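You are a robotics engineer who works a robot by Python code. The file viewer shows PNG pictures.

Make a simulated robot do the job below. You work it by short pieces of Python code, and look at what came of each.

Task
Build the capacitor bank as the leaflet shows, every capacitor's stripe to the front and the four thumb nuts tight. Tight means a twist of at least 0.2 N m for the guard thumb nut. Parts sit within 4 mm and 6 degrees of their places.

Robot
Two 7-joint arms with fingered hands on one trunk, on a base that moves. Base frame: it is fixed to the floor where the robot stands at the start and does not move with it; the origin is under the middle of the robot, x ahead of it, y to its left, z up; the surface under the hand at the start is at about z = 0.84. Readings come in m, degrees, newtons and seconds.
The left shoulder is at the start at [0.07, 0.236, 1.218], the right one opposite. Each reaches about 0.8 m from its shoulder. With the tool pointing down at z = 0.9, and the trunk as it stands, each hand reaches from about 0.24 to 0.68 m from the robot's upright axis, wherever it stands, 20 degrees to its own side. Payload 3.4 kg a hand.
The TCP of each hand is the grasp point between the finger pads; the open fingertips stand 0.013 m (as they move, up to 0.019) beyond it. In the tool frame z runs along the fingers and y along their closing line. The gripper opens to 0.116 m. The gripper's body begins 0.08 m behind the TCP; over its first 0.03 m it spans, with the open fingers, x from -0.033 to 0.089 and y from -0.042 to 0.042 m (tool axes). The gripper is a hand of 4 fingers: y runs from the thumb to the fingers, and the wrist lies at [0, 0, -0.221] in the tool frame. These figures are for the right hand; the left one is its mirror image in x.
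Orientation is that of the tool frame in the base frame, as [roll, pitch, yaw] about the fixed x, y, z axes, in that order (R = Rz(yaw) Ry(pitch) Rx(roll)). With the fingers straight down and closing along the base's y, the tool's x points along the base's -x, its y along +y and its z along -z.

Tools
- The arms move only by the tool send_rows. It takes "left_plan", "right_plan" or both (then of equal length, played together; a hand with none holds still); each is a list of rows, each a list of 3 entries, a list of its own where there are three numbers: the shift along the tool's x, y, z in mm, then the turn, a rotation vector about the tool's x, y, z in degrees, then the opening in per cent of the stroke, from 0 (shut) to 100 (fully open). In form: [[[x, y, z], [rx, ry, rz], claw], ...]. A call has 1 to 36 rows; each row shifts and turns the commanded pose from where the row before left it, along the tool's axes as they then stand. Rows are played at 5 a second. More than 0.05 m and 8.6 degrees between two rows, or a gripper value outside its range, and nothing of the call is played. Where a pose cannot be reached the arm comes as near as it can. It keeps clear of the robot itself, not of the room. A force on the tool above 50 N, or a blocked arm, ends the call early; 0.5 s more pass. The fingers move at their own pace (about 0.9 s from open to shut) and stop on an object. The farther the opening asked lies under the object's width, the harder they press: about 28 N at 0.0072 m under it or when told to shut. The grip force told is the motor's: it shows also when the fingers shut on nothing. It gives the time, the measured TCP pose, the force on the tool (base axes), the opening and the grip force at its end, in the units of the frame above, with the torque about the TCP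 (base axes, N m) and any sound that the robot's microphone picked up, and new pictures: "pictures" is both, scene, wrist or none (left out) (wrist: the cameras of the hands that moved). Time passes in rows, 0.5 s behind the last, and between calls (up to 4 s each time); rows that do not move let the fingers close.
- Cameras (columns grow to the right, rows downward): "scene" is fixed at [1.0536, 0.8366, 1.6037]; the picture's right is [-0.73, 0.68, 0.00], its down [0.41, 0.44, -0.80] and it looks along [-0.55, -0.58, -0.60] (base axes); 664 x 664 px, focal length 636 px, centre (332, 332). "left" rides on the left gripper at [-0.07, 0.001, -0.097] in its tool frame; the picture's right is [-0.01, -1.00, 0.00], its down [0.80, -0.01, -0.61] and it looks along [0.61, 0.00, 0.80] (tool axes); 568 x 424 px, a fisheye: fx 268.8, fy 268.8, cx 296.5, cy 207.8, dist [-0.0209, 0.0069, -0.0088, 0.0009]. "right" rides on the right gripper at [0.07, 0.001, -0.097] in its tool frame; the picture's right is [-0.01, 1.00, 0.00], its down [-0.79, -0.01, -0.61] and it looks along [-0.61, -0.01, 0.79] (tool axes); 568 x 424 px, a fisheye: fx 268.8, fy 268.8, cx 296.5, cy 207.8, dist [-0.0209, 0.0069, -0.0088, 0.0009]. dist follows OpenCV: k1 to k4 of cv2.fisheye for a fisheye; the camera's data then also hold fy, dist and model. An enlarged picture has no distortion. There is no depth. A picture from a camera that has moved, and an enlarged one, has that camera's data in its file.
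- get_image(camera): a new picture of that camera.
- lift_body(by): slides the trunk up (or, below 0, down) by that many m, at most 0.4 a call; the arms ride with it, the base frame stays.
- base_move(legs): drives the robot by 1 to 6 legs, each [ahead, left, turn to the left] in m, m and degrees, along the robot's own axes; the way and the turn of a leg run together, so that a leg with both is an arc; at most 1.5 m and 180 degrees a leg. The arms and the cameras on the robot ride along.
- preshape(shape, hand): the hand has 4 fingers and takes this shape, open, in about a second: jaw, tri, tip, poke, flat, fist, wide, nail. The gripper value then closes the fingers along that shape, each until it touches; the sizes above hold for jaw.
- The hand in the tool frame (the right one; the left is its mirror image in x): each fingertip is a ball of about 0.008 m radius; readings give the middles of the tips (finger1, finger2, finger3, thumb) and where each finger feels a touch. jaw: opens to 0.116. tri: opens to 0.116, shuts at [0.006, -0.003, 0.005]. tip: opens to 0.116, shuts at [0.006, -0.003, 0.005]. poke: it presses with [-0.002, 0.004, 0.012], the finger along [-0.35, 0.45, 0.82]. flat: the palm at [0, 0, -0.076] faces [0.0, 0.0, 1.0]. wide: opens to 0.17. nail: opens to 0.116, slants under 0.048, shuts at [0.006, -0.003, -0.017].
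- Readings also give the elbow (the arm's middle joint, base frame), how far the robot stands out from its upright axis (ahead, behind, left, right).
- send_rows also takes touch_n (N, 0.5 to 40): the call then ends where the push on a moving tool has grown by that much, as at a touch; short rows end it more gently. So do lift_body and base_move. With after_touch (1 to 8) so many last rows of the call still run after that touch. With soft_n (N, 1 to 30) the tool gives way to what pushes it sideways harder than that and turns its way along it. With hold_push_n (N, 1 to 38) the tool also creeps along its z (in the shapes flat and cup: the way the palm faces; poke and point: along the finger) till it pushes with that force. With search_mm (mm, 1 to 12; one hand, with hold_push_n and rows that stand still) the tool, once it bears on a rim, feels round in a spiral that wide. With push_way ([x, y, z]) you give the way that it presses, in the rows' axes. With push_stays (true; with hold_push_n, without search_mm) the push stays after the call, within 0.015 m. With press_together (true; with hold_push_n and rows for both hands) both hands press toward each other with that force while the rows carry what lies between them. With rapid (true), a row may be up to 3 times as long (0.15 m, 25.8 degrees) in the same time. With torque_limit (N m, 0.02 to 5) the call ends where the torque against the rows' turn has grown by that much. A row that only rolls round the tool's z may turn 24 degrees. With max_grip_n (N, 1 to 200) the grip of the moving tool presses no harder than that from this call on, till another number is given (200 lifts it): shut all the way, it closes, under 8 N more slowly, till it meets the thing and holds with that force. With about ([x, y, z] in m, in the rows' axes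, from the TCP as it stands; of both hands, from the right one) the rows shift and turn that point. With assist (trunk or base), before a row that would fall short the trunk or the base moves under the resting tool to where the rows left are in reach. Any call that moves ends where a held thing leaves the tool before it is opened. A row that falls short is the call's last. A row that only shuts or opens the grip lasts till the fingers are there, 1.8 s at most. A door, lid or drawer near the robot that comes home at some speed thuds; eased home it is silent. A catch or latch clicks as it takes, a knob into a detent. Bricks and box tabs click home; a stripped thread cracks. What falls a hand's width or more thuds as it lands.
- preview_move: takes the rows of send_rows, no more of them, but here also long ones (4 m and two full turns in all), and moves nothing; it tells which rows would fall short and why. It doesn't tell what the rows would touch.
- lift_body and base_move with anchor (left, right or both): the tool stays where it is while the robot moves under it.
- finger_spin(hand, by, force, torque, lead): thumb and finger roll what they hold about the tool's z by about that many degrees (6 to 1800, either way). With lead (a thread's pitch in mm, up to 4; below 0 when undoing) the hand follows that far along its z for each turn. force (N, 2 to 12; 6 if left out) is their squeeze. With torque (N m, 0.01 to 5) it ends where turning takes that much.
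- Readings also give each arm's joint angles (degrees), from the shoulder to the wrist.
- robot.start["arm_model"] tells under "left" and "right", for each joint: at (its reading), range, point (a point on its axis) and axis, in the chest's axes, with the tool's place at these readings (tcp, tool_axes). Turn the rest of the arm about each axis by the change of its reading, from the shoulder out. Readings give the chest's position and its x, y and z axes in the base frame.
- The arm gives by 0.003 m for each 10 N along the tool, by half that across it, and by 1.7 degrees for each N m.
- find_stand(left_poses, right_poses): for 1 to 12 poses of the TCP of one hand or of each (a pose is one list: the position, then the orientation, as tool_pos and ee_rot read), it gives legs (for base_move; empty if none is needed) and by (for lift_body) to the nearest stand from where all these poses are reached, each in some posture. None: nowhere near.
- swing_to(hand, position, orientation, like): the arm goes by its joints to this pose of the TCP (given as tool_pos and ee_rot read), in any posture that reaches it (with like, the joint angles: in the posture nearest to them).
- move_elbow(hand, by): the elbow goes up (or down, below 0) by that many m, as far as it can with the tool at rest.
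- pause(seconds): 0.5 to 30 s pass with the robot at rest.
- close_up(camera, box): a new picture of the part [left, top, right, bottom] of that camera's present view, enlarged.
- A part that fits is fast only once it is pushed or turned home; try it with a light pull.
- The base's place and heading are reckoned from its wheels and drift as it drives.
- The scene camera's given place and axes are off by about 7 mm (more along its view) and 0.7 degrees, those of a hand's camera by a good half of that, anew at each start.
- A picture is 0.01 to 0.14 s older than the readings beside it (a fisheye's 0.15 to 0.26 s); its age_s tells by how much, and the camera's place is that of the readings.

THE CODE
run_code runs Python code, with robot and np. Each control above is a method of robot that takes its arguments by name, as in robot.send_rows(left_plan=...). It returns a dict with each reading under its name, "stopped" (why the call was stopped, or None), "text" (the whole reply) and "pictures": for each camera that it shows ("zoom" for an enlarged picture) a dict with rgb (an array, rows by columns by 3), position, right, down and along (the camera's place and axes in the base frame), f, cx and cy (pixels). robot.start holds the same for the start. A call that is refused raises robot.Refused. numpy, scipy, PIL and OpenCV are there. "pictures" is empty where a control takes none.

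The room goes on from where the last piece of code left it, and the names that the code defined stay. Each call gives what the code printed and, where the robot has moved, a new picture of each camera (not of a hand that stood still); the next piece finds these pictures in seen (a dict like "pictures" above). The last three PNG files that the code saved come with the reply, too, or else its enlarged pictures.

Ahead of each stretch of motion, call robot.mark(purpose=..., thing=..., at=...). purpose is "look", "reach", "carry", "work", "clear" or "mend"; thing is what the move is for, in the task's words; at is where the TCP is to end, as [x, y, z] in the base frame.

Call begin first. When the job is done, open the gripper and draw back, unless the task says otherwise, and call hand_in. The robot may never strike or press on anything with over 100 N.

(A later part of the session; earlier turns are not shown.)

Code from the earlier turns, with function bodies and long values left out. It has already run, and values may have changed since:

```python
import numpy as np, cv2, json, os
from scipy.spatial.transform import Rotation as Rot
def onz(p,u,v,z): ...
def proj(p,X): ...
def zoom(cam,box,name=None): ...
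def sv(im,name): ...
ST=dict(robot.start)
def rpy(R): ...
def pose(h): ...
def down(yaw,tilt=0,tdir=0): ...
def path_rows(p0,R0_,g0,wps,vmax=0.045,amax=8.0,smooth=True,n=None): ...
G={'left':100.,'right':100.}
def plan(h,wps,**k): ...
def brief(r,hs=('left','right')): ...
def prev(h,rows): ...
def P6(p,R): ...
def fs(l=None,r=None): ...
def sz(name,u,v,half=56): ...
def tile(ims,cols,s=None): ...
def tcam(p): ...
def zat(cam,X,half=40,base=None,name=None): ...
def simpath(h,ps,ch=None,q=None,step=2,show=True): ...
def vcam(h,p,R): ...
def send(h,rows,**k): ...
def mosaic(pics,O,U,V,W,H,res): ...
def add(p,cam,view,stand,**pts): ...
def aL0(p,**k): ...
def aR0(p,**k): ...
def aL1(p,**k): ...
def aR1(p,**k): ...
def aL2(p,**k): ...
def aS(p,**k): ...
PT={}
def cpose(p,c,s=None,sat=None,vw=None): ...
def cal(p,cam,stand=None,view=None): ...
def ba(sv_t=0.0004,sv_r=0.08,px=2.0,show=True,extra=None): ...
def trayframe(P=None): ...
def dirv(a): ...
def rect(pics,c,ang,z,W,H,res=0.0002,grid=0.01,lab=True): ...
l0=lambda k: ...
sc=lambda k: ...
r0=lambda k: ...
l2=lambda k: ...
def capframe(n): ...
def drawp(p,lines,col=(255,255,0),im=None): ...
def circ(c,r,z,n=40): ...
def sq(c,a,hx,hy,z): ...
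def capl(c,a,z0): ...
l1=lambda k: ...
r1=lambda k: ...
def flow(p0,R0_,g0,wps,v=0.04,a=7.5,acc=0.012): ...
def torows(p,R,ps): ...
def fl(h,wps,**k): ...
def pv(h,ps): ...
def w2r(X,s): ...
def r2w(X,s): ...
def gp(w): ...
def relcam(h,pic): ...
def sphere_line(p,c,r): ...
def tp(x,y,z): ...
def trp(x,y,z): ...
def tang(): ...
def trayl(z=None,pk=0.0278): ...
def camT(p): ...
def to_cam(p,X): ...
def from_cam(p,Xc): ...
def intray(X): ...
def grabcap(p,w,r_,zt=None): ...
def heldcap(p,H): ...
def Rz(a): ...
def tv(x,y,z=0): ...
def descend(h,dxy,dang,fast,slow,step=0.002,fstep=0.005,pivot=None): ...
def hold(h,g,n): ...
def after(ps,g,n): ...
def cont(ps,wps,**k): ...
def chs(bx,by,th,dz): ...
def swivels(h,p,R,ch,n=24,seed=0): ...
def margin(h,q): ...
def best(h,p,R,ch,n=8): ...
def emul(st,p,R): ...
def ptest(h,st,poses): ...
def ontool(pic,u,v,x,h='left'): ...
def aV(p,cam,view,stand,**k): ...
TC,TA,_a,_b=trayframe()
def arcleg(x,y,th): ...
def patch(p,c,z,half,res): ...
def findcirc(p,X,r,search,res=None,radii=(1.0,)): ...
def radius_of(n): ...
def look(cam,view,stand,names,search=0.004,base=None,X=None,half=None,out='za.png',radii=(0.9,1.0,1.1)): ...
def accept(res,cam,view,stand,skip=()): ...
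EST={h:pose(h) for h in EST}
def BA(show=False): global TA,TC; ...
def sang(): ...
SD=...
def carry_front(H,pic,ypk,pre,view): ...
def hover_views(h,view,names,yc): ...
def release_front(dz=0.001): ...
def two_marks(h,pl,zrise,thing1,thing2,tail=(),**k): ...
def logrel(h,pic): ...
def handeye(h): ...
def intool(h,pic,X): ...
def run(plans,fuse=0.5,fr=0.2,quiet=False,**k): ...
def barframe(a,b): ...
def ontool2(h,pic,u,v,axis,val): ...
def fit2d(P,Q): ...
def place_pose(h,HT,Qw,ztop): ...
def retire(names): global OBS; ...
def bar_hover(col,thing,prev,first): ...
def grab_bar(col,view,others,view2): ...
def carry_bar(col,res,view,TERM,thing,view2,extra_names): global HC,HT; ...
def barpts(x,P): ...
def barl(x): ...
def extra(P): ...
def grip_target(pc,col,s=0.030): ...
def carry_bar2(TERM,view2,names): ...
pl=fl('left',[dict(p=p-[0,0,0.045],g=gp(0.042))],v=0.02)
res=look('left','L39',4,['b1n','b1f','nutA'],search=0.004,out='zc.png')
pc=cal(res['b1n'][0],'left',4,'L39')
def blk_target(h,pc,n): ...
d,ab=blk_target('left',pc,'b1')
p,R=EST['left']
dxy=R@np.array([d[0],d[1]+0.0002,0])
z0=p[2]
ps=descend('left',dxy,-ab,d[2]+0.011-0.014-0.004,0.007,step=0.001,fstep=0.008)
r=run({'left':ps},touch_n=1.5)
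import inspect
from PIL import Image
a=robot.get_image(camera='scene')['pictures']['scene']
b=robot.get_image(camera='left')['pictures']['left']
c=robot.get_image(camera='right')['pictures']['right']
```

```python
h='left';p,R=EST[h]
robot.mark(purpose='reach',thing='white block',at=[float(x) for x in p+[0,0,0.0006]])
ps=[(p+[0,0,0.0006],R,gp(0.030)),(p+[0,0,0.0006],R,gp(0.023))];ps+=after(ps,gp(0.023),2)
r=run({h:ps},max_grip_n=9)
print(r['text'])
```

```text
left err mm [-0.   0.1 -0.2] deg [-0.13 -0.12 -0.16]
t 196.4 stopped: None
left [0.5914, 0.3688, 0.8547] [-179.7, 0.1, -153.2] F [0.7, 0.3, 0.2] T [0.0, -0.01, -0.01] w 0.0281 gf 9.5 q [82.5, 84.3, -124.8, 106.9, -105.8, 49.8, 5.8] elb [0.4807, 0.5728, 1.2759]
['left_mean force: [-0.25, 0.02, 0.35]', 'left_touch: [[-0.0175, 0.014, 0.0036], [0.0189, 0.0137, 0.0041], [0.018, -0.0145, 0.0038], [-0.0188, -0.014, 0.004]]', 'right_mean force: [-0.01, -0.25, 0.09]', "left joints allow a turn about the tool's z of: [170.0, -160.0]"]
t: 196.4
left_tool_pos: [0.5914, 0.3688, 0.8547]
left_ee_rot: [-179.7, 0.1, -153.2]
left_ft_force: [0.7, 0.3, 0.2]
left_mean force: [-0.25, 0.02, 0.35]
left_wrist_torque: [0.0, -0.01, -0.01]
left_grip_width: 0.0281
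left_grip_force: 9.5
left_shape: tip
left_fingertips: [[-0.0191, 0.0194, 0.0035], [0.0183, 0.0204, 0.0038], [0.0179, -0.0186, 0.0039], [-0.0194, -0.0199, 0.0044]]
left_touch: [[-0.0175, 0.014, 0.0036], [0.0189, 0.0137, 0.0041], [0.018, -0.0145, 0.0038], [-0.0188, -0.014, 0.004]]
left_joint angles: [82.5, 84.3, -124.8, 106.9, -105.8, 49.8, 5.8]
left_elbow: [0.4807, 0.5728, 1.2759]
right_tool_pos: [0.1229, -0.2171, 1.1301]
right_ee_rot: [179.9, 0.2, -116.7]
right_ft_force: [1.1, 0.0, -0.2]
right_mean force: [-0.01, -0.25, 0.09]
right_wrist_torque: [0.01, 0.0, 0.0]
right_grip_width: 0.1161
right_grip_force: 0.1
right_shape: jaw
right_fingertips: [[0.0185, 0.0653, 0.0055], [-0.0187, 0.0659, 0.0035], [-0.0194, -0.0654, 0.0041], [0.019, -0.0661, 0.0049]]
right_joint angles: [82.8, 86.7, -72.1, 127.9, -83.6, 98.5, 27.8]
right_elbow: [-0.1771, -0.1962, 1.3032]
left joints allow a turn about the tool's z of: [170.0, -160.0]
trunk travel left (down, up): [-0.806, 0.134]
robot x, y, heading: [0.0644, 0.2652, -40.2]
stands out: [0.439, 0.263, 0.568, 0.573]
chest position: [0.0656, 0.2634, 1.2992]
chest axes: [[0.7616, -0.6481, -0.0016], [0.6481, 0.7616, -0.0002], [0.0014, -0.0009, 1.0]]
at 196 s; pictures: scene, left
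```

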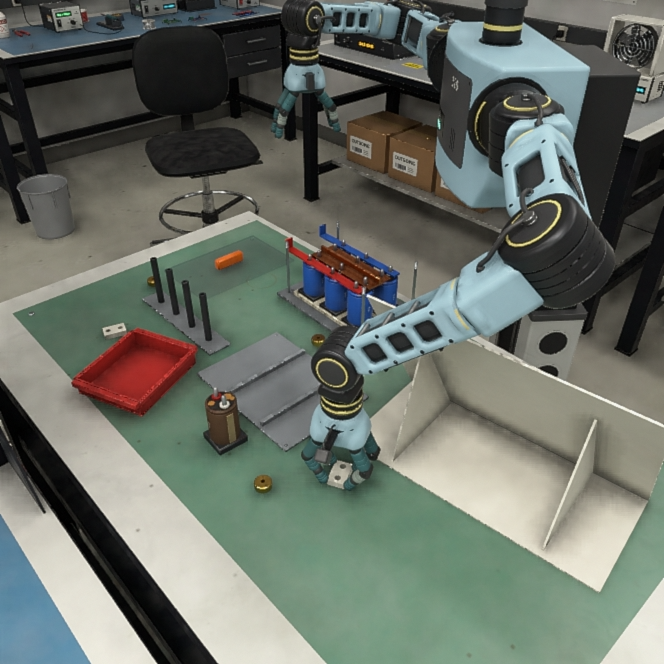

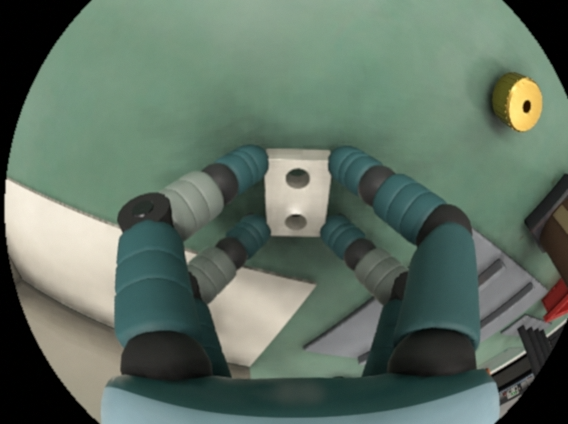

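```python
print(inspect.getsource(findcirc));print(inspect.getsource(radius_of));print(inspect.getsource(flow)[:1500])
b=robot.get_image(camera='left')['pictures']['left'];logrel('left',b)
res=look('left','L40',4,['b1n','b1f'],base=b)
HT=np.array([intool('left',cal(res[n][0],'left',4,'L40'),res[n][2]) for n in ['b1n','b1f']]);print(HT)
```

```text
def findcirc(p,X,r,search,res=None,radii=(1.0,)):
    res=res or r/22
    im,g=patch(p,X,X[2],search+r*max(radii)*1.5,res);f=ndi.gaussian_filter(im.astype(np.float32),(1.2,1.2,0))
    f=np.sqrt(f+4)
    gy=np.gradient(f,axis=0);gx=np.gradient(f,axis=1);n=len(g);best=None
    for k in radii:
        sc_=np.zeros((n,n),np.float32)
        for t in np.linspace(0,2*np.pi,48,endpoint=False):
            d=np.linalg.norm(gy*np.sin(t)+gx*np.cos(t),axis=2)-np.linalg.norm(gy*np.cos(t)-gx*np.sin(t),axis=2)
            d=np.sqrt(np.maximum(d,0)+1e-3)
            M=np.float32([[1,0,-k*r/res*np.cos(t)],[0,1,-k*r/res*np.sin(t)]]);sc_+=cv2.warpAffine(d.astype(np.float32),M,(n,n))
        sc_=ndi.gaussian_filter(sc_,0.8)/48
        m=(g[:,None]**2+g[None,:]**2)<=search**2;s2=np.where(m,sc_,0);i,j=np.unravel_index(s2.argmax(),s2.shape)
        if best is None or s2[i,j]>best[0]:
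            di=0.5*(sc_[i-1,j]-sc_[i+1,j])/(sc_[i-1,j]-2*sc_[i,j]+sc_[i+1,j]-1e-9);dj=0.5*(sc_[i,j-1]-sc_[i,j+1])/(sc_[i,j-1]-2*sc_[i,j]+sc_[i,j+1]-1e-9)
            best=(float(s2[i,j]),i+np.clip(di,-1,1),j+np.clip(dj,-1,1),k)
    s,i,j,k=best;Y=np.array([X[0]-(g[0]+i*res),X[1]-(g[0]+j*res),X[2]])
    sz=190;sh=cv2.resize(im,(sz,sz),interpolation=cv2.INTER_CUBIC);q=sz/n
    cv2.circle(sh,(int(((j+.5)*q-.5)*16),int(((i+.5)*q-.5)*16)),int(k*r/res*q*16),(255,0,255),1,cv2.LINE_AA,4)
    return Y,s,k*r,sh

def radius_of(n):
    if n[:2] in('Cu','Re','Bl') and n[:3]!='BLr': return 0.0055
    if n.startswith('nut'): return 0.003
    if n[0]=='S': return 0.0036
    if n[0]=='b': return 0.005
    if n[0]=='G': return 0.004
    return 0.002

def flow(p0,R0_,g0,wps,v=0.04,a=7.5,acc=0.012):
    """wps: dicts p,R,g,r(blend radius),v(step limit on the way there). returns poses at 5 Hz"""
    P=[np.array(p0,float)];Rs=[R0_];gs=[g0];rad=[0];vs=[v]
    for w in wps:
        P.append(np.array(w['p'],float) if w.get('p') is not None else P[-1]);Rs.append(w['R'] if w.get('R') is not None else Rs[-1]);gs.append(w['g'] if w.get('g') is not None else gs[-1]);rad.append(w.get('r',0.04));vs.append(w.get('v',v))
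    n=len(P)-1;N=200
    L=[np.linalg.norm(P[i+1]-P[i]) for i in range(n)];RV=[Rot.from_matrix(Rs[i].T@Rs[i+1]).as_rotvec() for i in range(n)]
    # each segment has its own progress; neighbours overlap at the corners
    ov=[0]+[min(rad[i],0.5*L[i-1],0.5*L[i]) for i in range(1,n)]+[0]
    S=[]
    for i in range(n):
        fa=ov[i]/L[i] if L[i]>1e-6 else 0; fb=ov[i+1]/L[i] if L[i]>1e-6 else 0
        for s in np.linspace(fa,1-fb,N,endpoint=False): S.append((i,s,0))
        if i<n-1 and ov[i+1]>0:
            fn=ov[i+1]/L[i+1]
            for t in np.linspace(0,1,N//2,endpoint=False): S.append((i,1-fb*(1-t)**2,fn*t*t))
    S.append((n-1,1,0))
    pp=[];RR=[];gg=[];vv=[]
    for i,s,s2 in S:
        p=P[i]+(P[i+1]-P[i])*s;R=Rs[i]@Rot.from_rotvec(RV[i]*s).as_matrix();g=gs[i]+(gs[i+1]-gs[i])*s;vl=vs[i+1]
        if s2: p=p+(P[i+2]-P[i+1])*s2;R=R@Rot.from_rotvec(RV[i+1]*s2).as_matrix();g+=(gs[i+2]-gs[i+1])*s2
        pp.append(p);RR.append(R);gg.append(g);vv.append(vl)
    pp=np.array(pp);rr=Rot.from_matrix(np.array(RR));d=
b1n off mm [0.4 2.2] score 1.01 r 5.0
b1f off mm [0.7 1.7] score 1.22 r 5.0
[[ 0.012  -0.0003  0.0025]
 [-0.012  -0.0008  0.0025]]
at 196 s; pictures: za.png
```

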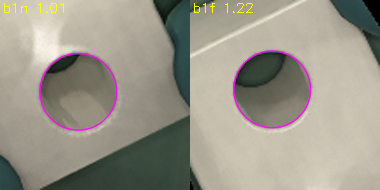

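```python
HTb=HT.copy();Q=[PT['BMw'],PT['BMr']]
pT,RT=place_pose('left',HTb,Q,0.945+0.011);print(pT,Rot.from_matrix(RT).as_euler('xyz',degrees=True))
p,R=EST['left']
pl=fl('left',[dict(p=p+[0,0,0.03],r=0.01,v=0.012),dict(p=[0.61,0.33,1.0],r=0.06),dict(p=[0.58,0.21,1.02],R=down(-165),r=0.08),dict(p=pT+[0.05,0.0,0.07],R=RT,r=0.05),dict(p=pT+[0,0,0.036],v=0.02)],v=0.04)
pv('left',pl)
```

```text
[0.2883 0.0516 0.9585] [180.       0.     178.1788]
20 rows; every row is in reach
at 196 s; pictures: scene
```

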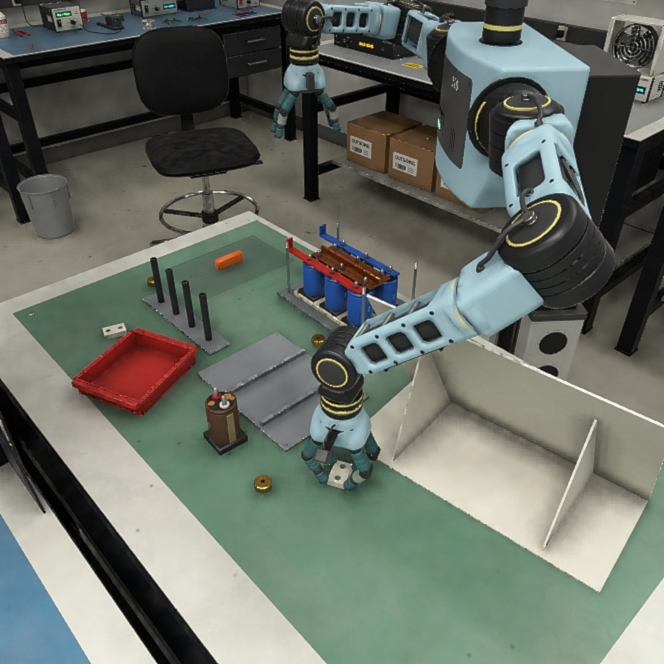

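```python
o=simpath('left',pl,step=4)
robot.mark(purpose='carry',thing='white block',at=[float(x) for x in pT])
r=run({'left':pl})
```

```text
0 [0.5914 0.3688 0.8658] [  84.   85. -124.  108. -105.   52.    5.] 0.0 0.0 [0.4785 0.5786 1.2782]
4 [0.5981 0.3547 0.9265] [  90.   90. -118.  114. -102.   64.    4.] 0.0 0.0 [0.4657 0.5932 1.2853]
8 [0.5863 0.2441 1.0141] [  97.   75. -110.  115.  -94.   78.    9.] 0.0 0.0 [0.5113 0.5323 1.3019]
12 [0.4711 0.1386 1.0238] [  96.   52. -107.  121.  -93.   78.   27.] 0.0 0.0 [0.5434 0.4274 1.3113]
16 [0.3381 0.0557 1.024 ] [  93.   23. -103.  116.  -92.   78.   42.] 0.0 0.0 [0.5219 0.2906 1.3087]
19 [0.2883 0.0516 0.9945] [  90.   14. -105.  115.  -97.   76.   50.] 0.0 0.0 [0.503  0.2546 1.2914]
left err mm [ 0.1 -1.2  1.2] deg [0.   0.1  0.32]
t 201.2 stopped: None
left [0.2884, 0.0504, 0.9957] [180.0, -0.1, 178.5] F [1.0, 0.3, 0.2] T [0.01, 0.0, 0.0] w 0.028 gf 8.8 q [88.3, 14.8, -104.1, 115.8, -98.0, 77.5, 50.9] elb [0.5048, 0.2544, 1.288]
['left_touch: [[-0.0178, 0.0135, 0.0038], [0.0198, 0.0138, 0.0038], [0.019, -0.0144, 0.004], [-0.0189, -0.015, 0.0038]]', "left joints allow a turn about the tool's z of: [220.0, -120.0]"]
at 201 s; pictures: scene, left
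```

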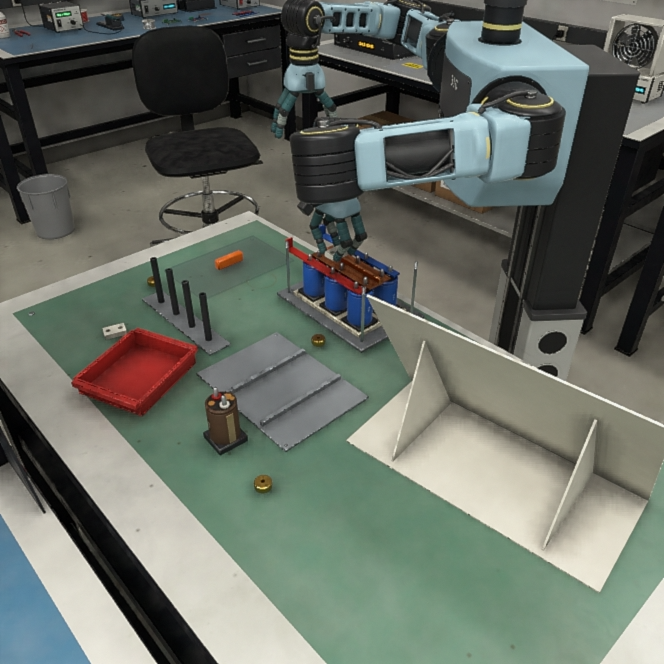

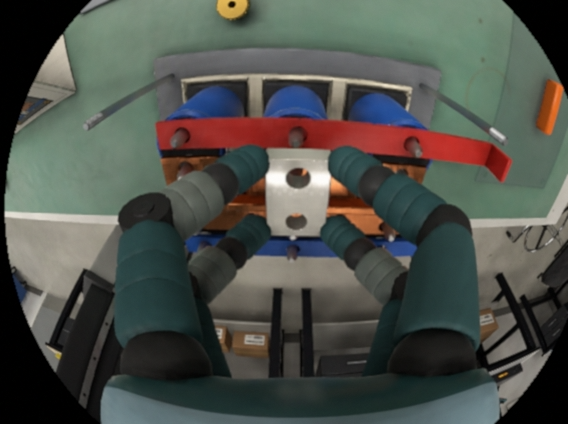

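```python
b=robot.get_image(camera='left')['pictures']['left'];logrel('left',b);bc=cal(b,'left',4,'L41')
t_,A_=handeye('left')
def tool2w(h,pc,P): 
    t,A=handeye(h);return from_cam(pc,(np.asarray(P)-t)@A)
XB={n:tool2w('left',bc,HTb[i]) for i,n in enumerate(['b1n','b1f'])};print(XB)
res=look('left','L41',4,['BLr','BMr','BRr','FMw','b1n','b1f'],base=b,X=XB)
HT=np.array([intool('left',cal(res[n][0],'left',4,'L41'),res[n][2]) for n in ['b1n','b1f']]);print(HT)
TT={n:intool('left',cal(res[n][0],'left',4,'L41'),res[n][2]) for n in ['BLr','BMr','BRr','FMw']};print(TT)
```

```text
{'b1n': array([0.2765, 0.054 , 0.9924]), 'b1f': array([0.3005, 0.053 , 0.9923])}
BLr off mm [ 0.  -0.6] score 0.75 r 2.0
BMr off mm [-0.  -0.4] score 0.68 r 2.0
BRr off mm [-0.4 -1.1] score 0.82 r 2.0
FMw off mm [ 0.  -0.4] score 0.45 r 2.0
b1n off mm [ 0.1 -0.2] score 1.06 r 5.0
b1f off mm [ 0.2 -0.3] score 1.19 r 5.0
[[ 0.0119 -0.0005  0.0025]
 [-0.0122 -0.0011  0.0025]]
{'BLr': array([-0.0142,  0.0687,  0.037 ]), 'BMr': array([-0.0123, -0.0001,  0.037 ]), 'BRr': array([-0.0097, -0.0714,  0.0373]), 'FMw': array([0.0803, 0.0017, 0.0374])}
at 201 s; pictures: za.png
```

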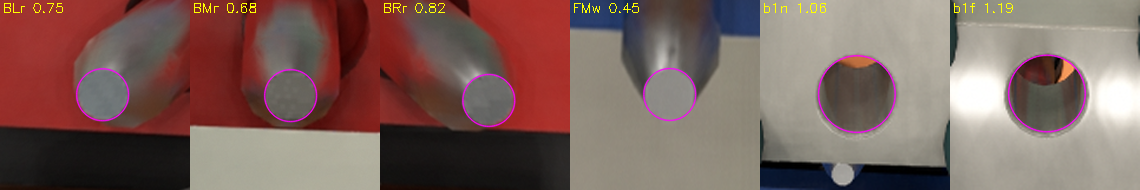

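```python
p,R=pose('left');d=R@np.array([-0.0001,0.0008,0]);d[2]=0
EST['left']=(p*0.5+EST['left'][0]*0.5,EST['left'][1])
ps=descend('left',d,0,0.020,0.0205,step=0.003)
robot.mark(purpose='carry',thing='white block',at=[float(x) for x in pT])
r=run({'left':ps},touch_n=3)
```

```text
left err mm [ 0.7 -0.8  0. ] deg [0.   0.08 0.16]
t 204.1 stopped: stopped in row 11 (left hand): the force on the tool changed by as much as was asked; the commanded pose now lies on the row's line, as far along as the tool got
left [0.2892, 0.0507, 0.9571] [180.0, -0.1, 178.4] F [-0.3, 0.0, 1.5] T [-0.05, -0.03, 0.03] w 0.028 gf 8.6 q [84.8, 13.7, -107.9, 113.1, -102.7, 74.5, 50.8] elb [0.5013, 0.2515, 1.2677]
['left_touch: [[-0.0181, 0.0124, 0.0039], [0.0192, 0.0137, 0.0038], [0.0179, -0.0137, 0.0041], [-0.0195, -0.0152, 0.0038]]', "left joints allow a turn about the tool's z of: [220.0, -140.0]"]
at 204 s; pictures: scene, left
```

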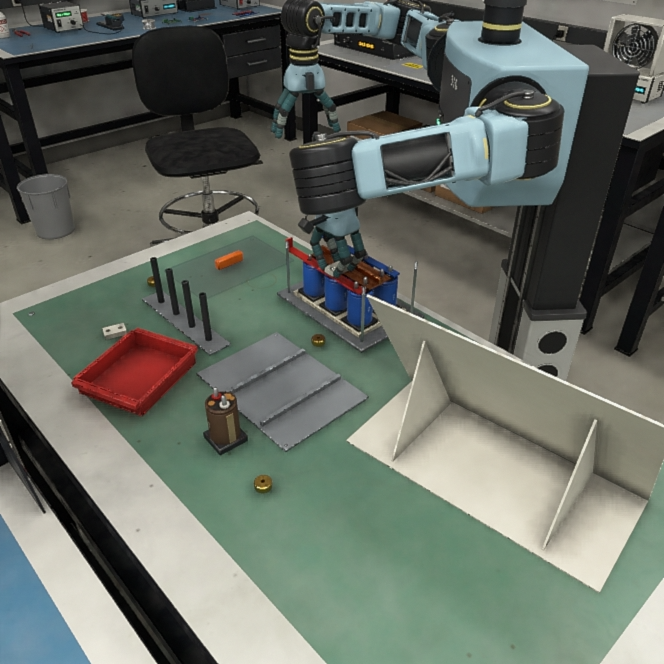

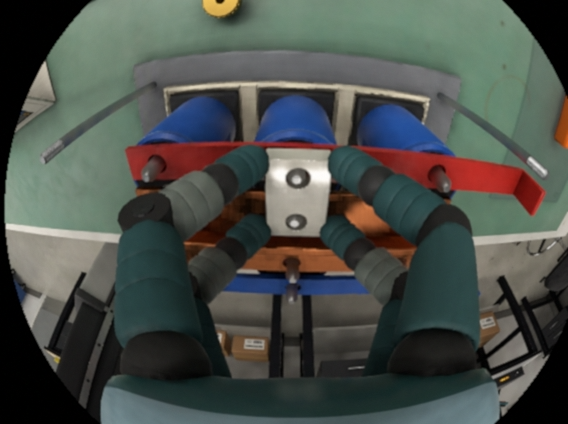

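```python
retire(['b1n','b1f'])
p,R=EST['left'];Rn=down(-160);pn=w2r(PT['nutA'],4)+Rn[:,0]*0.019;pn[2]=0.8565
pl=[(p+[0,0,0.0005],R,gp(0.032)),(p+[0,0,0.001],R,gp(0.038))]
pl+=cont(pl,[dict(p=p+[0,0,0.05],r=0.03,v=0.02),dict(p=[0.46,0.12,1.03],g=gp(0.042),r=0.08),dict(p=[0.63,0.26,1.01],R=Rn,r=0.06),dict(p=pn+[0,0,0.085],r=0.03),dict(p=pn+[0,0,0.04],v=0.02)],v=0.04)
if pv('left',pl): r=two_marks('left',pl,0.04,'white block','thumb nut')
```

```text
21 rows; every row is in reach
left err mm [ 0.7 -0.  -0.5] deg [ 0.06  0.13 -0.  ]
t 209.9 stopped: None
left [0.6734, 0.2967, 0.896] [179.9, -0.1, -160.0] F [-0.1, 0.7, 0.6] T [0.01, -0.05, 0.0] w 0.0418 gf 0.0 q [84.0, 69.8, -114.9, 89.3, -92.1, 59.5, -9.1] elb [0.5203, 0.5129, 1.2714]
["left joints allow a turn about the tool's z of: [160.0, -180.0]"]
at 210 s; pictures: scene, left
```

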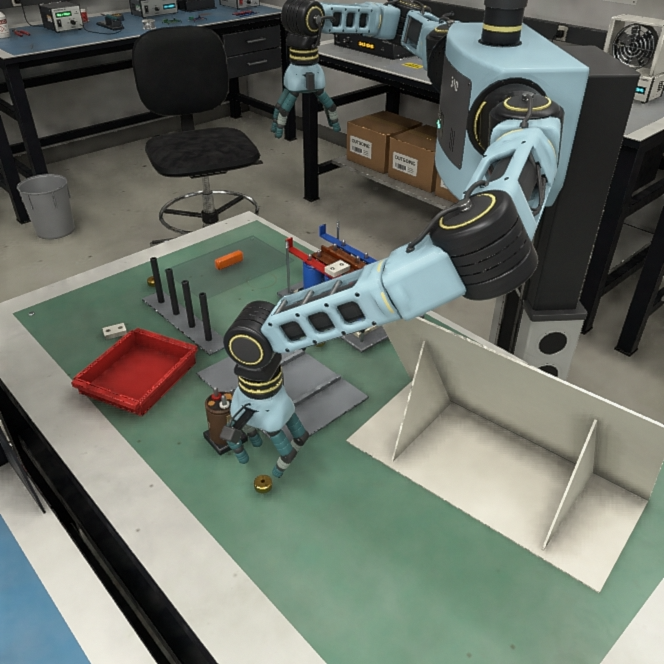

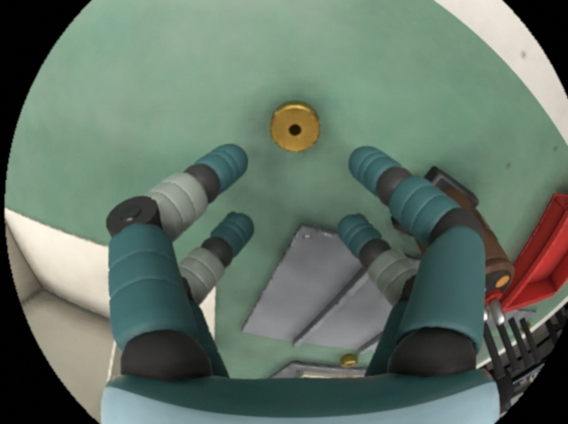

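```python
b=robot.get_image(camera='left')['pictures']['left'];logrel('left',b);bc=cal(b,'left',4,'L42')
res=look('left','L42',4,['nutA'],base=b)
z=res['nutA'][0];zc=cal(z,'left',4,'L42');Y=res['nutA'][2]
Y2,s,rr,sh=findcirc(zc,Y,0.0125,0.002,radii=np.arange(0.9,1.15,0.02));print(Y2-Y,s,rr)
print('in tool',intool('left',zc,Y))
cir=lambda c,r,z_:[np.array([c[0]+r*np.cos(t),c[1]+r*np.sin(t),z_]) for t in np.linspace(0,2*np.pi,60)]
sv(drawp(zc,[cir(Y,rr,Y[2]),cir(Y,rr,0.841)]),'zb.png')
zs=zat('scene',[0.27,0.055,0.95],55,name='zc.png')
print(ST['left_fingertips'])
```

```text
nutA off mm [0.5 0.3] score 1.32 r 3.3
[0.0007 0.0002 0.    ] 0.8988650441169739 0.013250000000000001
in tool [-0.0199  0.0005  0.0385]
[[-0.0187, 0.0277, 0.0044], [0.0193, 0.0297, 0.0048], [0.0198, -0.029, 0.0051], [-0.0188, -0.0292, 0.0049]]
at 210 s; pictures: za.png, zb.png, zc.png
```

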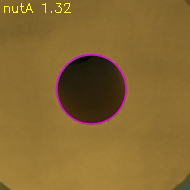

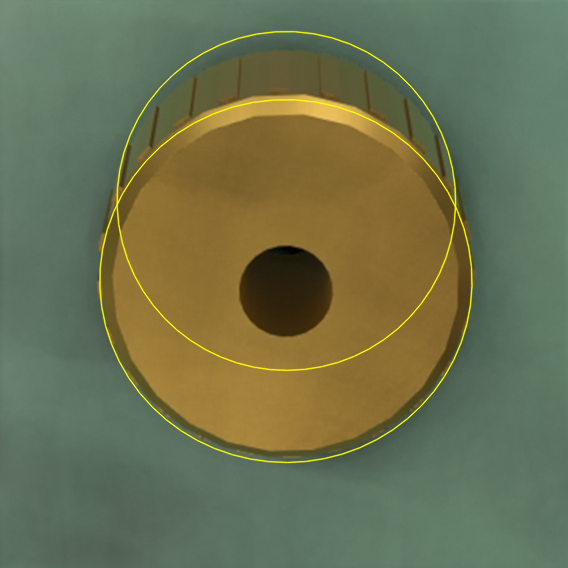

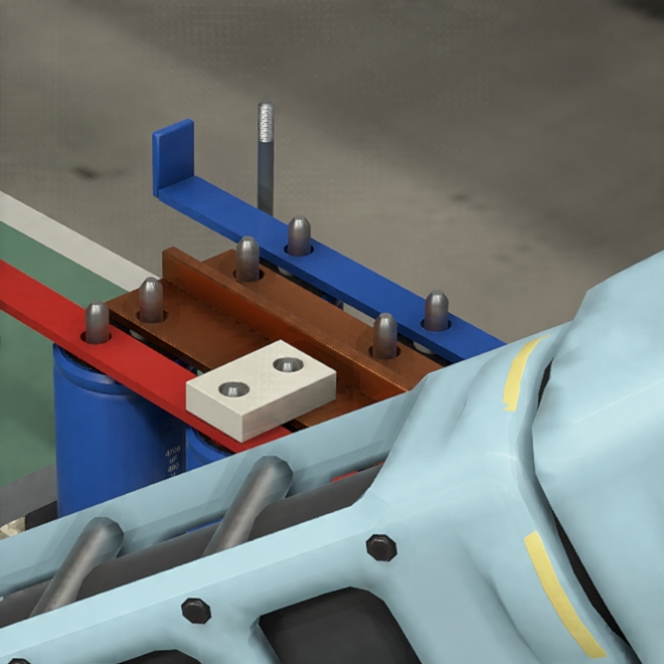

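```python
s=zat('scene',PT['nutA'],28);sc=cal(s,'scene',0,'S')
ims=[]
for zt in (0.858,0.855):
    Yl=onz(zc,*res['nutA'][1],zt);k=(zc['position'][2]-zt)/(zc['position'][2]-0.858)
    ims.append(drawp(sc,[cir(Yl,0.013*k,zt-0.001),cir(Yl,0.013*k,0.842),cir(Yl,0.0033,zt)]))
    ims.append(cv2.resize(drawp(zc,[cir(Yl,0.013*k,zt-0.001),cir(Yl,0.013*k,0.842),cir(Yl,0.0033,zt)]),(664,664)))
sv(tile(ims,2),'za.png')
```

```text
at 210 s; pictures: za.png
```

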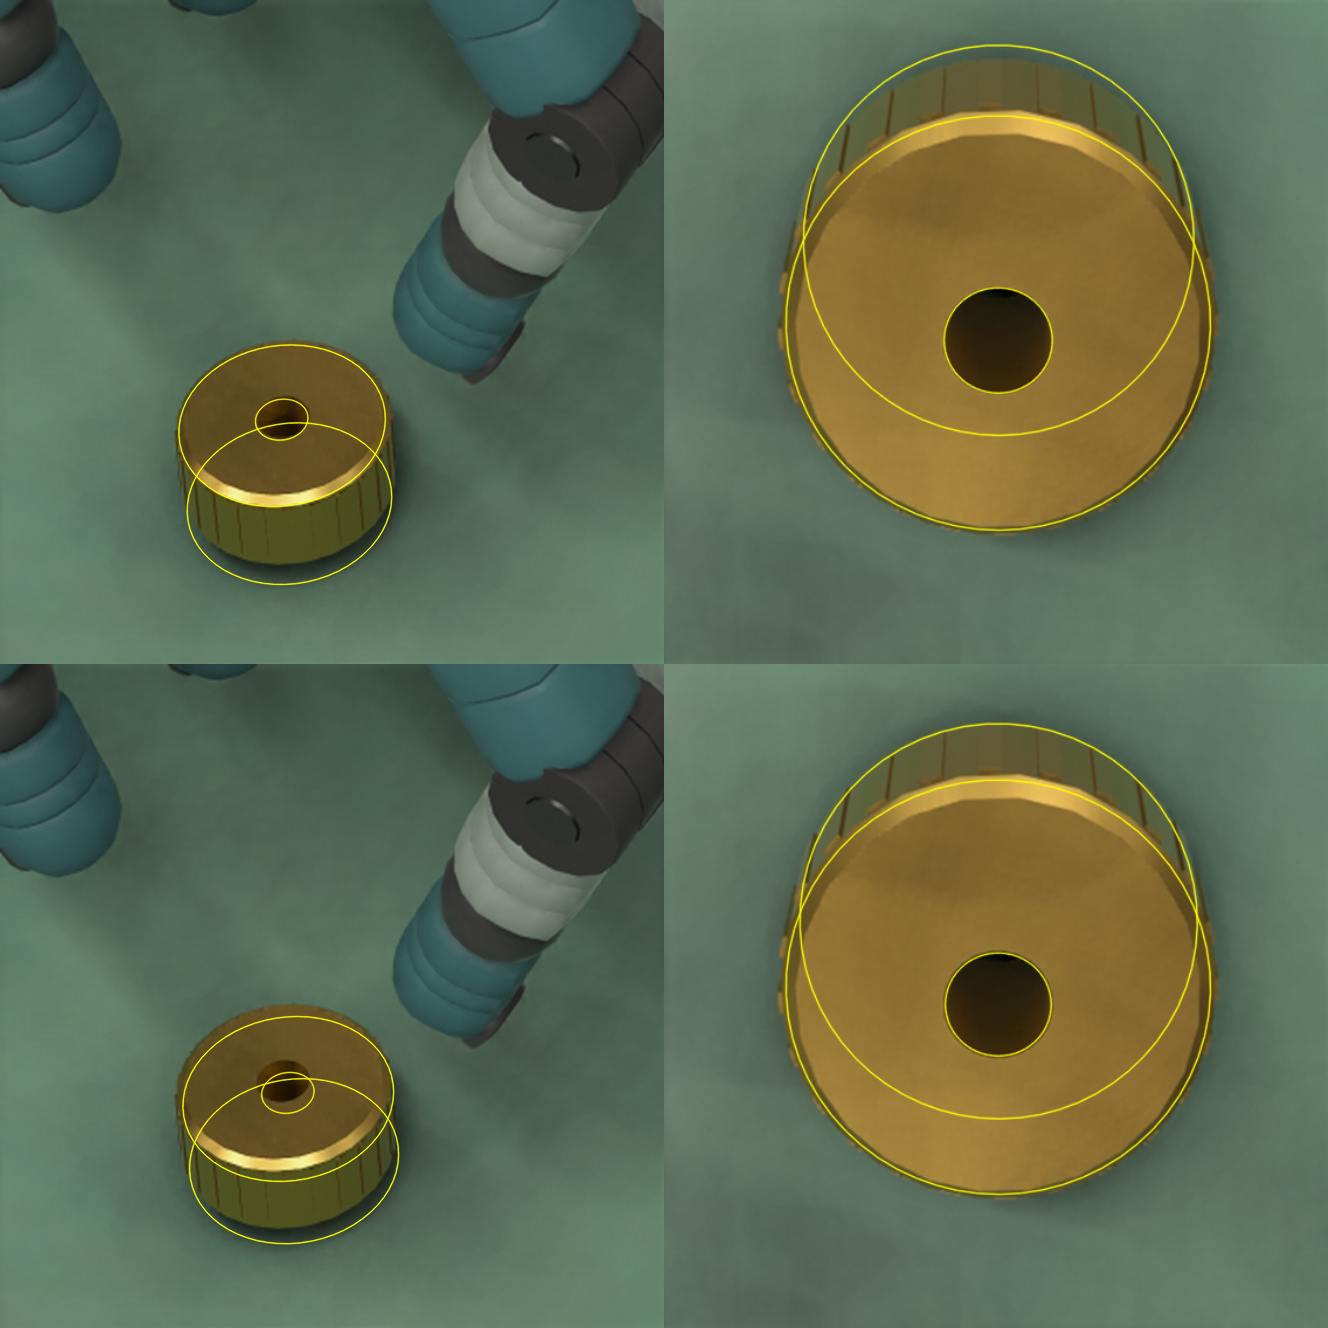

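```python
def sphere_outline(pc,C,r):
    d=C-pc['position'];L=np.linalg.norm(d);d/=L;a=np.cross(d,[0,0,1.]);a/=np.linalg.norm(a);b_=np.cross(d,a);rr=r*np.sqrt(1-(r/L)**2);c=C-d*r*r/L
    return [c+rr*(a*np.cos(t)+b_*np.sin(t)) for t in np.linspace(0,2*np.pi,60)]
def tipshow(h,view,tips,half=30):
    b=robot.get_image(camera=h)['pictures'][h];bc=cal(b,h,SD,view);ims=[]
    for T in tips:
        C=tool2w(h,bc,T);u,v=proj(bc,C);z=zoom(h,[u-half,v-half,u+half,v+half]);zc=cal(z,h,SD,view);ims.append(drawp(zc,[sphere_outline(zc,C,0.008)]))
    return ims
ims=tipshow('left','L42',[(-0.019,0.029,0.005),(-0.019,-0.029,0.005),(0.019,0.029,0.005),(0.019,-0.029,0.005)])
sv(tile(ims,2),'za.png')
```

```text
at 210 s; pictures: za.png
```

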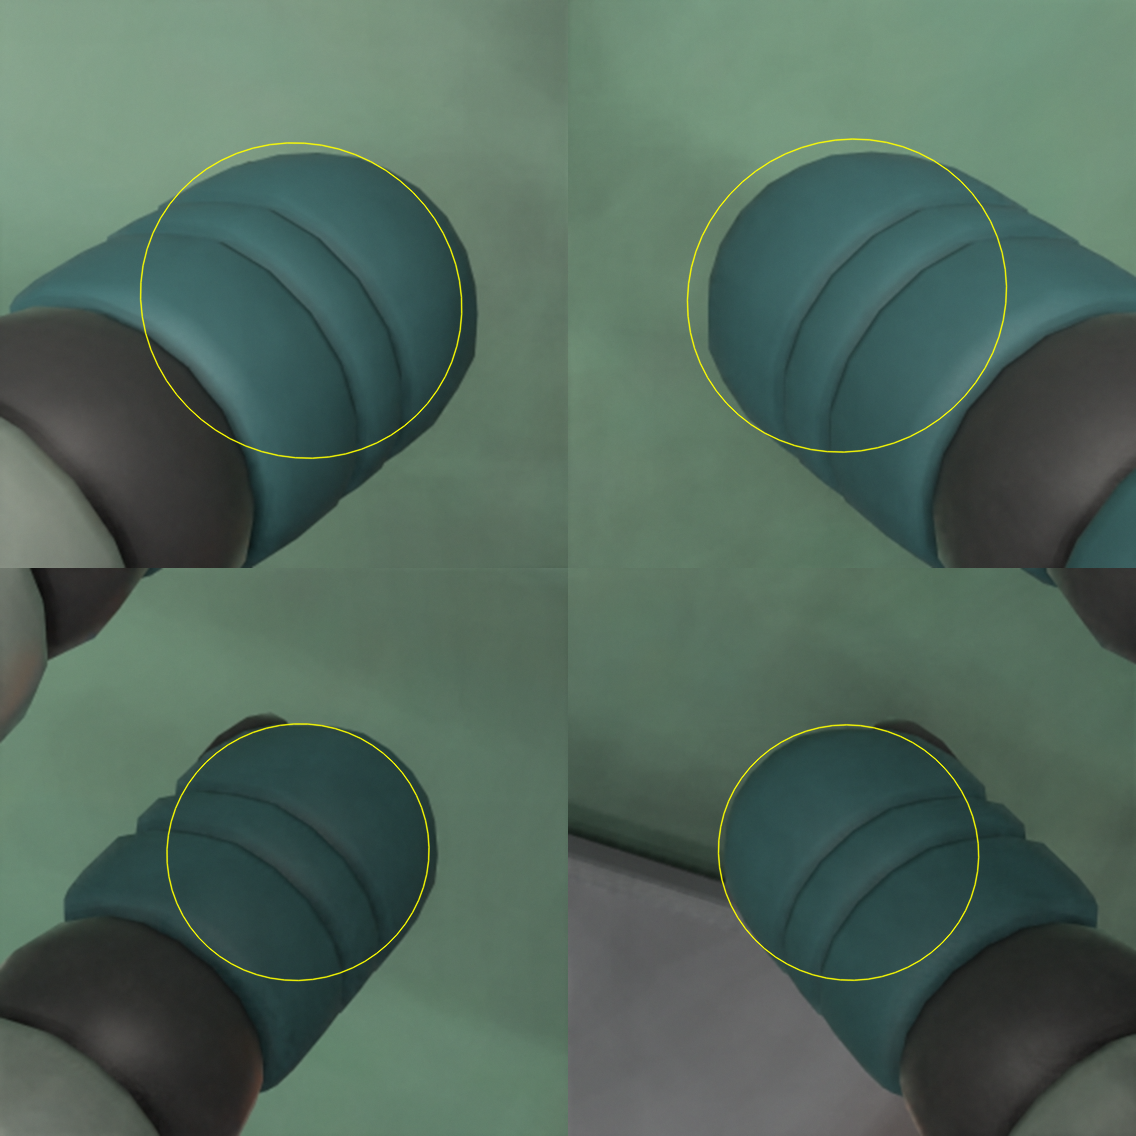

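```python
PINCH={'left':np.array([-0.0185,-0.0009,0.0045])}
p,R=EST['left'];e=np.array([-0.0199,0.0005,0])-PINCH['left']*[1,1,0];d=R@e;d[2]=0
ps=descend('left',d,0,0.034,0.0056,step=0.003,fstep=0.009)
robot.mark(purpose='reach',thing='thumb nut',at=[float(x) for x in ps[-1][0]])
r=run({'left':ps},touch_n=4)
b=robot.get_image(camera='left')['pictures']['left'];logrel('left',b)
res=look('left','L43',4,['nutA'],base=b,radii=(1.1,));print('in tool',intool('left',cal(res['nutA'][0],'left',4,'L43'),res['nutA'][2]))
```

```text
left err mm [0.9 1.  1.3] deg [ 0.14  0.14 -0.  ]
t 212.1 stopped: None
left [0.6748, 0.2995, 0.858] [179.8, -0.1, -160.0] F [0.6, -0.2, 0.6] T [0.03, -0.03, 0.02] w 0.0418 gf 0.0 q [78.5, 65.9, -115.4, 83.7, -91.2, 53.9, -10.3] elb [0.5247, 0.4966, 1.2616]
["left joints allow a turn about the tool's z of: [160.0, -180.0]"]
nutA off mm [1.1 0. ] score 1.18 r 3.3
in tool [-0.0183 -0.0014 -0.    ]
at 212 s; pictures: scene, left, za.png
```

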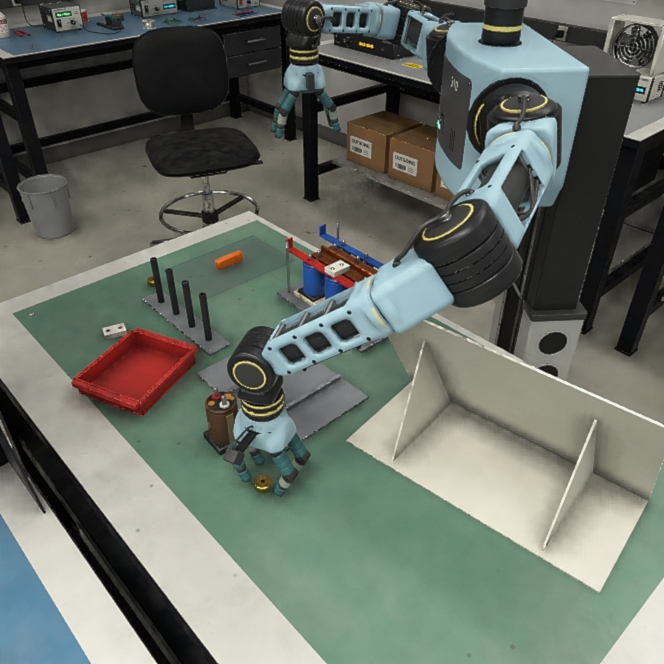

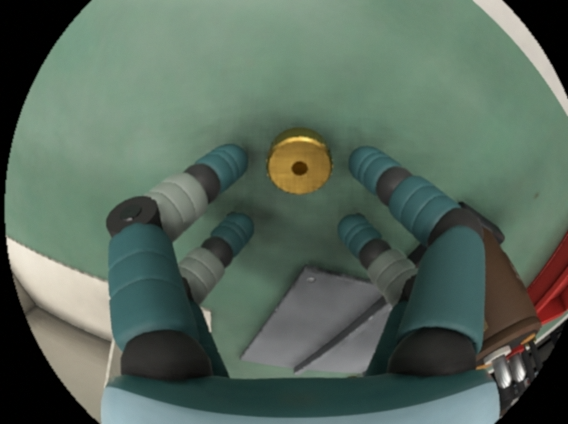

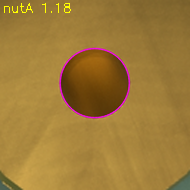

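```python
p,R=EST['left'];p1=p+[0,0,-0.001]
robot.mark(purpose='reach',thing='thumb nut',at=[float(x) for x in p1])
ps=[(p1,R,gp(0.031)),(p1,R,gp(0.021))];ps+=after(ps,gp(0.021),2)
r=run({'left':ps},max_grip_n=10);print(r['left_fingertips'])
b=robot.get_image(camera='left')['pictures']['left'];logrel('left',b)
res=look('left','L44',4,['nutA'],base=b,radii=(1.1,));print('in tool',intool('left',cal(res['nutA'][0],'left',4,'L44'),res['nutA'][2]))
```

```text
left err mm [0.5 1.2 0.5] deg [ 0.11  0.11 -0.  ]
t 214.1 stopped: None
left [0.6748, 0.3002, 0.8568] [179.8, -0.1, -160.0] F [-0.2, 0.1, 0.1] T [-0.01, -0.03, 0.03] w 0.0217 gf 2.3 q [78.4, 65.8, -115.4, 83.6, -91.3, 53.8, -10.3] elb [0.5227, 0.4952, 1.2599]
['left_mean force: [0.28, 0.01, 0.09]', 'left_touch: [[-0.0172, 0.013, 0.0046], -, -, [-0.0168, -0.0143, 0.0052]]', 'right_mean force: [0.08, -0.09, 0.11]', "left joints allow a turn about the tool's z of: [160.0, -180.0]"]
[[-0.019, 0.0194, 0.0055], [0.0196, 0.0128, 0.0027], [0.0187, -0.0138, 0.0033], [-0.0188, -0.0199, 0.0046]]
nutA off mm [-0.9  1.2] score 1.39 r 3.3
in tool [-0.0163 -0.0009 -0.0002]
at 214 s; pictures: scene, left, za.png
```

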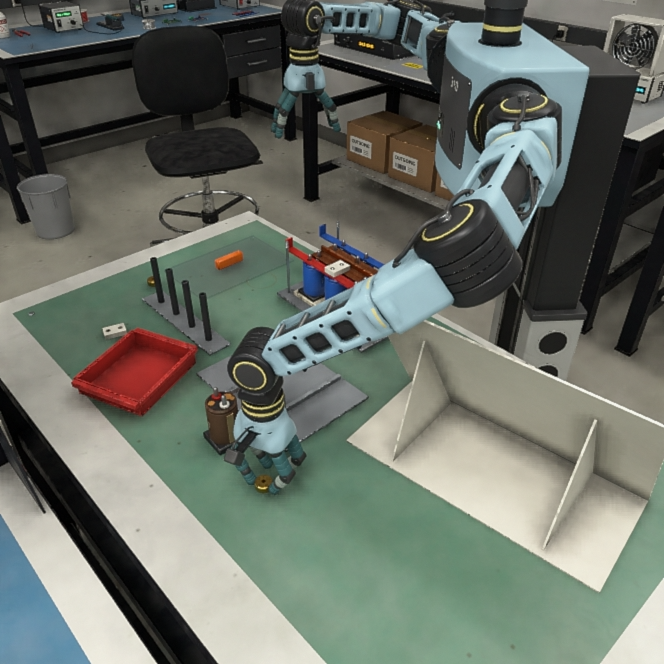

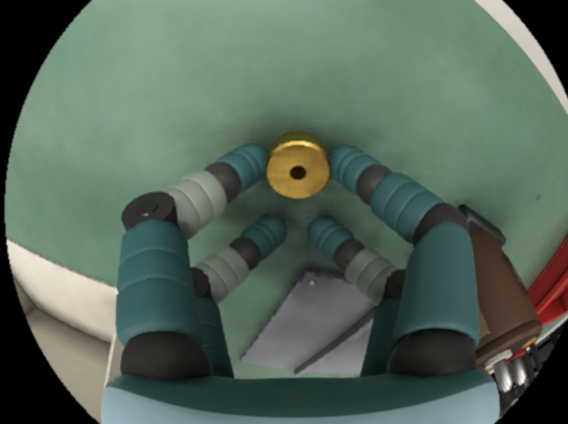

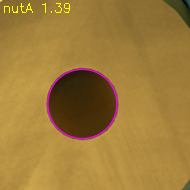

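```python
p,R=EST['left']
ps=[(p,R,0.0)]*2
r=run({'left':ps},max_grip_n=10);print(r['left_fingertips'])
b=robot.get_image(camera='left')['pictures']['left'];logrel('left',b)
res=look('left','L45',4,['nutA'],base=b,radii=(1.1,));print('in tool',intool('left',cal(res['nutA'][0],'left',4,'L45'),res['nutA'][2]))
```

```text
left err mm [0.2 0.6 0.1] deg [ 0.09  0.09 -0.  ]
t 214.9 stopped: None
left [0.6748, 0.3002, 0.8567] [179.8, -0.1, -160.0] F [-0.1, -0.4, 0.3] T [-0.02, 0.02, 0.01] w 0.0212 gf 5.3 q [78.4, 65.8, -115.4, 83.6, -91.2, 53.8, -10.3] elb [0.5227, 0.4952, 1.2599]
['left_mean force: [0.09, 0.0, 0.22]', 'left_touch: [[-0.0169, 0.0122, 0.0046], -, -, [-0.0172, -0.0145, 0.0048]]', 'right_mean force: [-0.29, 0.06, -0.23]', "left joints allow a turn about the tool's z of: [160.0, -180.0]"]
[[-0.019, 0.0182, 0.0051], [0.0194, 0.0087, 0.0025], [0.0185, -0.0097, 0.002], [-0.0195, -0.0194, 0.0044]]
nutA off mm [-1.1  1.1] score 1.41 r 3.3
in tool [-0.0159 -0.0008 -0.0004]
at 215 s; pictures: scene, za.png
```

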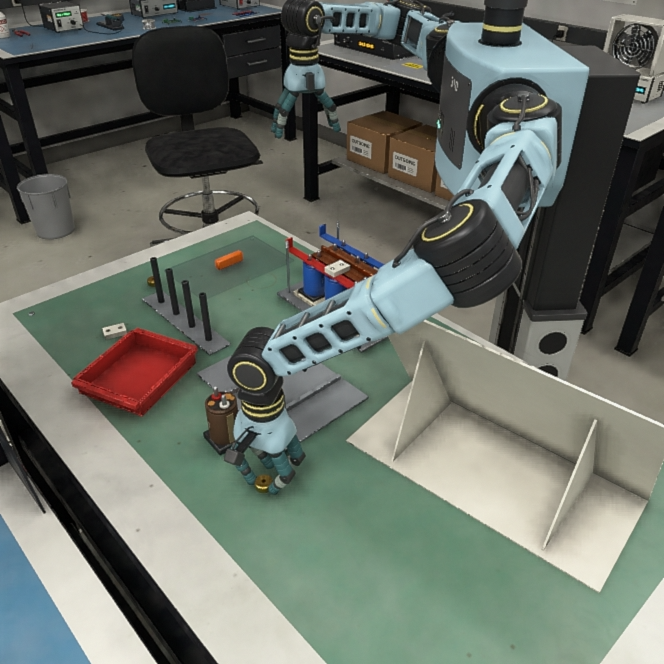

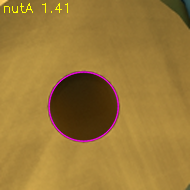

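```python
EST['right']=pose('right')
PT['S4']=np.array([0.5376,-0.0512,0.9525])
def pinchpose(h,X,yaw,z):
    R=down(yaw);p=np.array([X[0],X[1],z])-R[:,0]*(0.019 if h=='right' else -0.019);return p,R
b2=(PT['b2n']+PT['b2f'])/2;FM=(PT['FMr']+PT['FMw'])/2;GC=(PT['GFL']+PT['GNR'])/2
tasks={'b2':[(np.r_[b2[:2],0.95],down(162)),(np.r_[b2[:2],0.855],down(162))],
 'FM':[(np.r_[FM[:2],1.02],down(177.4)),(np.r_[FM[:2],0.957],down(177.4))],
 'S1':[pinchpose('right',PT['S1'],180,0.95),pinchpose('right',PT['S1'],180,1.1)],
 'S4':[pinchpose('right',PT['S4'],180,0.95),pinchpose('right',PT['S4'],180,1.1)],
 'PBL':[pinchpose('right',PT['PBL'],180,1.11),pinchpose('right',PT['PBL'],180,0.957)],
 'PFL':[pinchpose('right',PT['PFL'],180,1.11),pinchpose('right',PT['PFL'],180,0.957)],
 'PBR':[pinchpose('right',PT['PBR'],200,1.11),pinchpose('right',PT['PBR'],200,0.957)],
 'PFR':[pinchpose('right',PT['PFR'],-20,1.11),pinchpose('right',PT['PFR'],-20,0.957)],
 'PFR2':[pinchpose('right',PT['PFR'],70,1.11),pinchpose('right',PT['PFR'],70,0.957)],
 'G':[(np.r_[GC[:2],0.86],down(178)),(np.r_[GC[:2],1.02],down(178))],
 'GP':[(np.r_[TC[:2],1.02],down(267.4)),(np.r_[TC[:2],0.975],down(267.4))],
 'GP2':[(np.r_[TC[:2],1.02],down(87.4)),(np.r_[TC[:2],0.975],down(87.4))],
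 'nutC':[pinchpose('right',PT['nutC'],180,0.857)]}
for st in [(-0.04,-0.12,35,0.0),(-0.04,-0.12,35,0.04),(-0.04,-0.14,35,0.0)]:
    print(st)
    for k,v in tasks.items(): print('  ',k,ptest('right',st,v))
```

```text
(-0.04, -0.12, 35, 0.0)
   b2 ok
   FM row 2 (row 2: the arm would meet the robot's body; short by 0.033 m and 0.0 degrees; another posture of the ar
   S1 ok
   S4 ok
   PBL ok
   PFL row 1, 2 (row 1: the arm would meet the robot's body; short by 0.016 m and 5.0 degrees; another posture of the
   PBR row 2 (row 2: joint 3, 7 at its end (1 is at the shoulder); short by 0.027 m and 0.0 degrees; another posture 
   PFR row 1, 2 (row 1: joint 4 at its end (1 is at the shoulder); short by 0.171 m and 11.0 degrees; the last pose i
   PFR2 row 1, 2 (row 1: joint 4 at its end (1 is at the shoulder); short by 0.169 m and 63.0 degrees; the last pose i
   G row 1, 2 (row 1: joint 4 at its end (1 is at the shoulder); short by 0.068 m and 41.0 degrees; the last pose i
   GP ok
   GP2 ok
   nutC ok
(-0.04, -0.12, 35, 0.04)
   b2 ok
   FM row 1, 2 (row 1: the arm would meet the robot's body; short by 0.004 m and 2.0 degrees; another posture of the
   S1 ok
   S4 ok
   PBL row 2 (row 2: joint 3, 7 at its end (1 is at the shoulder); short by 0.011 m and 1.0 degrees; another posture 
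   PFL row 1, 2 (row 1: the arm would meet the robot's body; short by 0.025 m and 8.0 degrees; another posture of the
   PBR row 2 (row 2: joint 3, 7 at its end (1 is at the shoulder); short by 0.067 m and 0.0 degrees; another posture 
   PFR row 1, 2 (row 1: joint 4 at its end (1 is at the shoulder); short by 0.186 m and 13.0 degrees; another posture
   PFR2 row 1, 2 (row 1: joint 4 at its end (1 is at the shoulder); short by 0.18 m and 68.0 degrees; the last pose is
   G row 2 (row 2: joint 4, 7 at its end (1 is at the shoulder); short by 0.129 m and 0.0 degrees; the last pose is
   GP ok
   GP2 ok
   nutC ok
(-0.04, -0.14, 35, 0.0)
   b2 ok
   FM row 2 (row 2: the arm would meet the robot's body; short by 0.054 m and 0.0 degrees; another posture of the ar
   S1 ok
   S4 ok
   PBL ok
   PFL row 1, 2 (row 1: the arm would meet the robot's body; short by 0.027 m and 8.0 degrees; another posture of the
   PBR row 2 (row 2: joint 3, 7 at its end (1 is at the shoulder); short by 0.011 m and 1.0 degrees; another posture 
   PFR ok
   PFR2 row 1, 2 (row 1: joint 4 at its end (1 is at the shoulder); short by 0.158 m and 57.0 degrees; the last pose i
   G row 1, 2 (row 1: joint 4 at its end (1 is at the shoulder); short by 0.048 m and 31.0 degrees; the last pose i
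   GP ok
   GP2 ok
   nutC ok
at 215 s; pictures: scene
```

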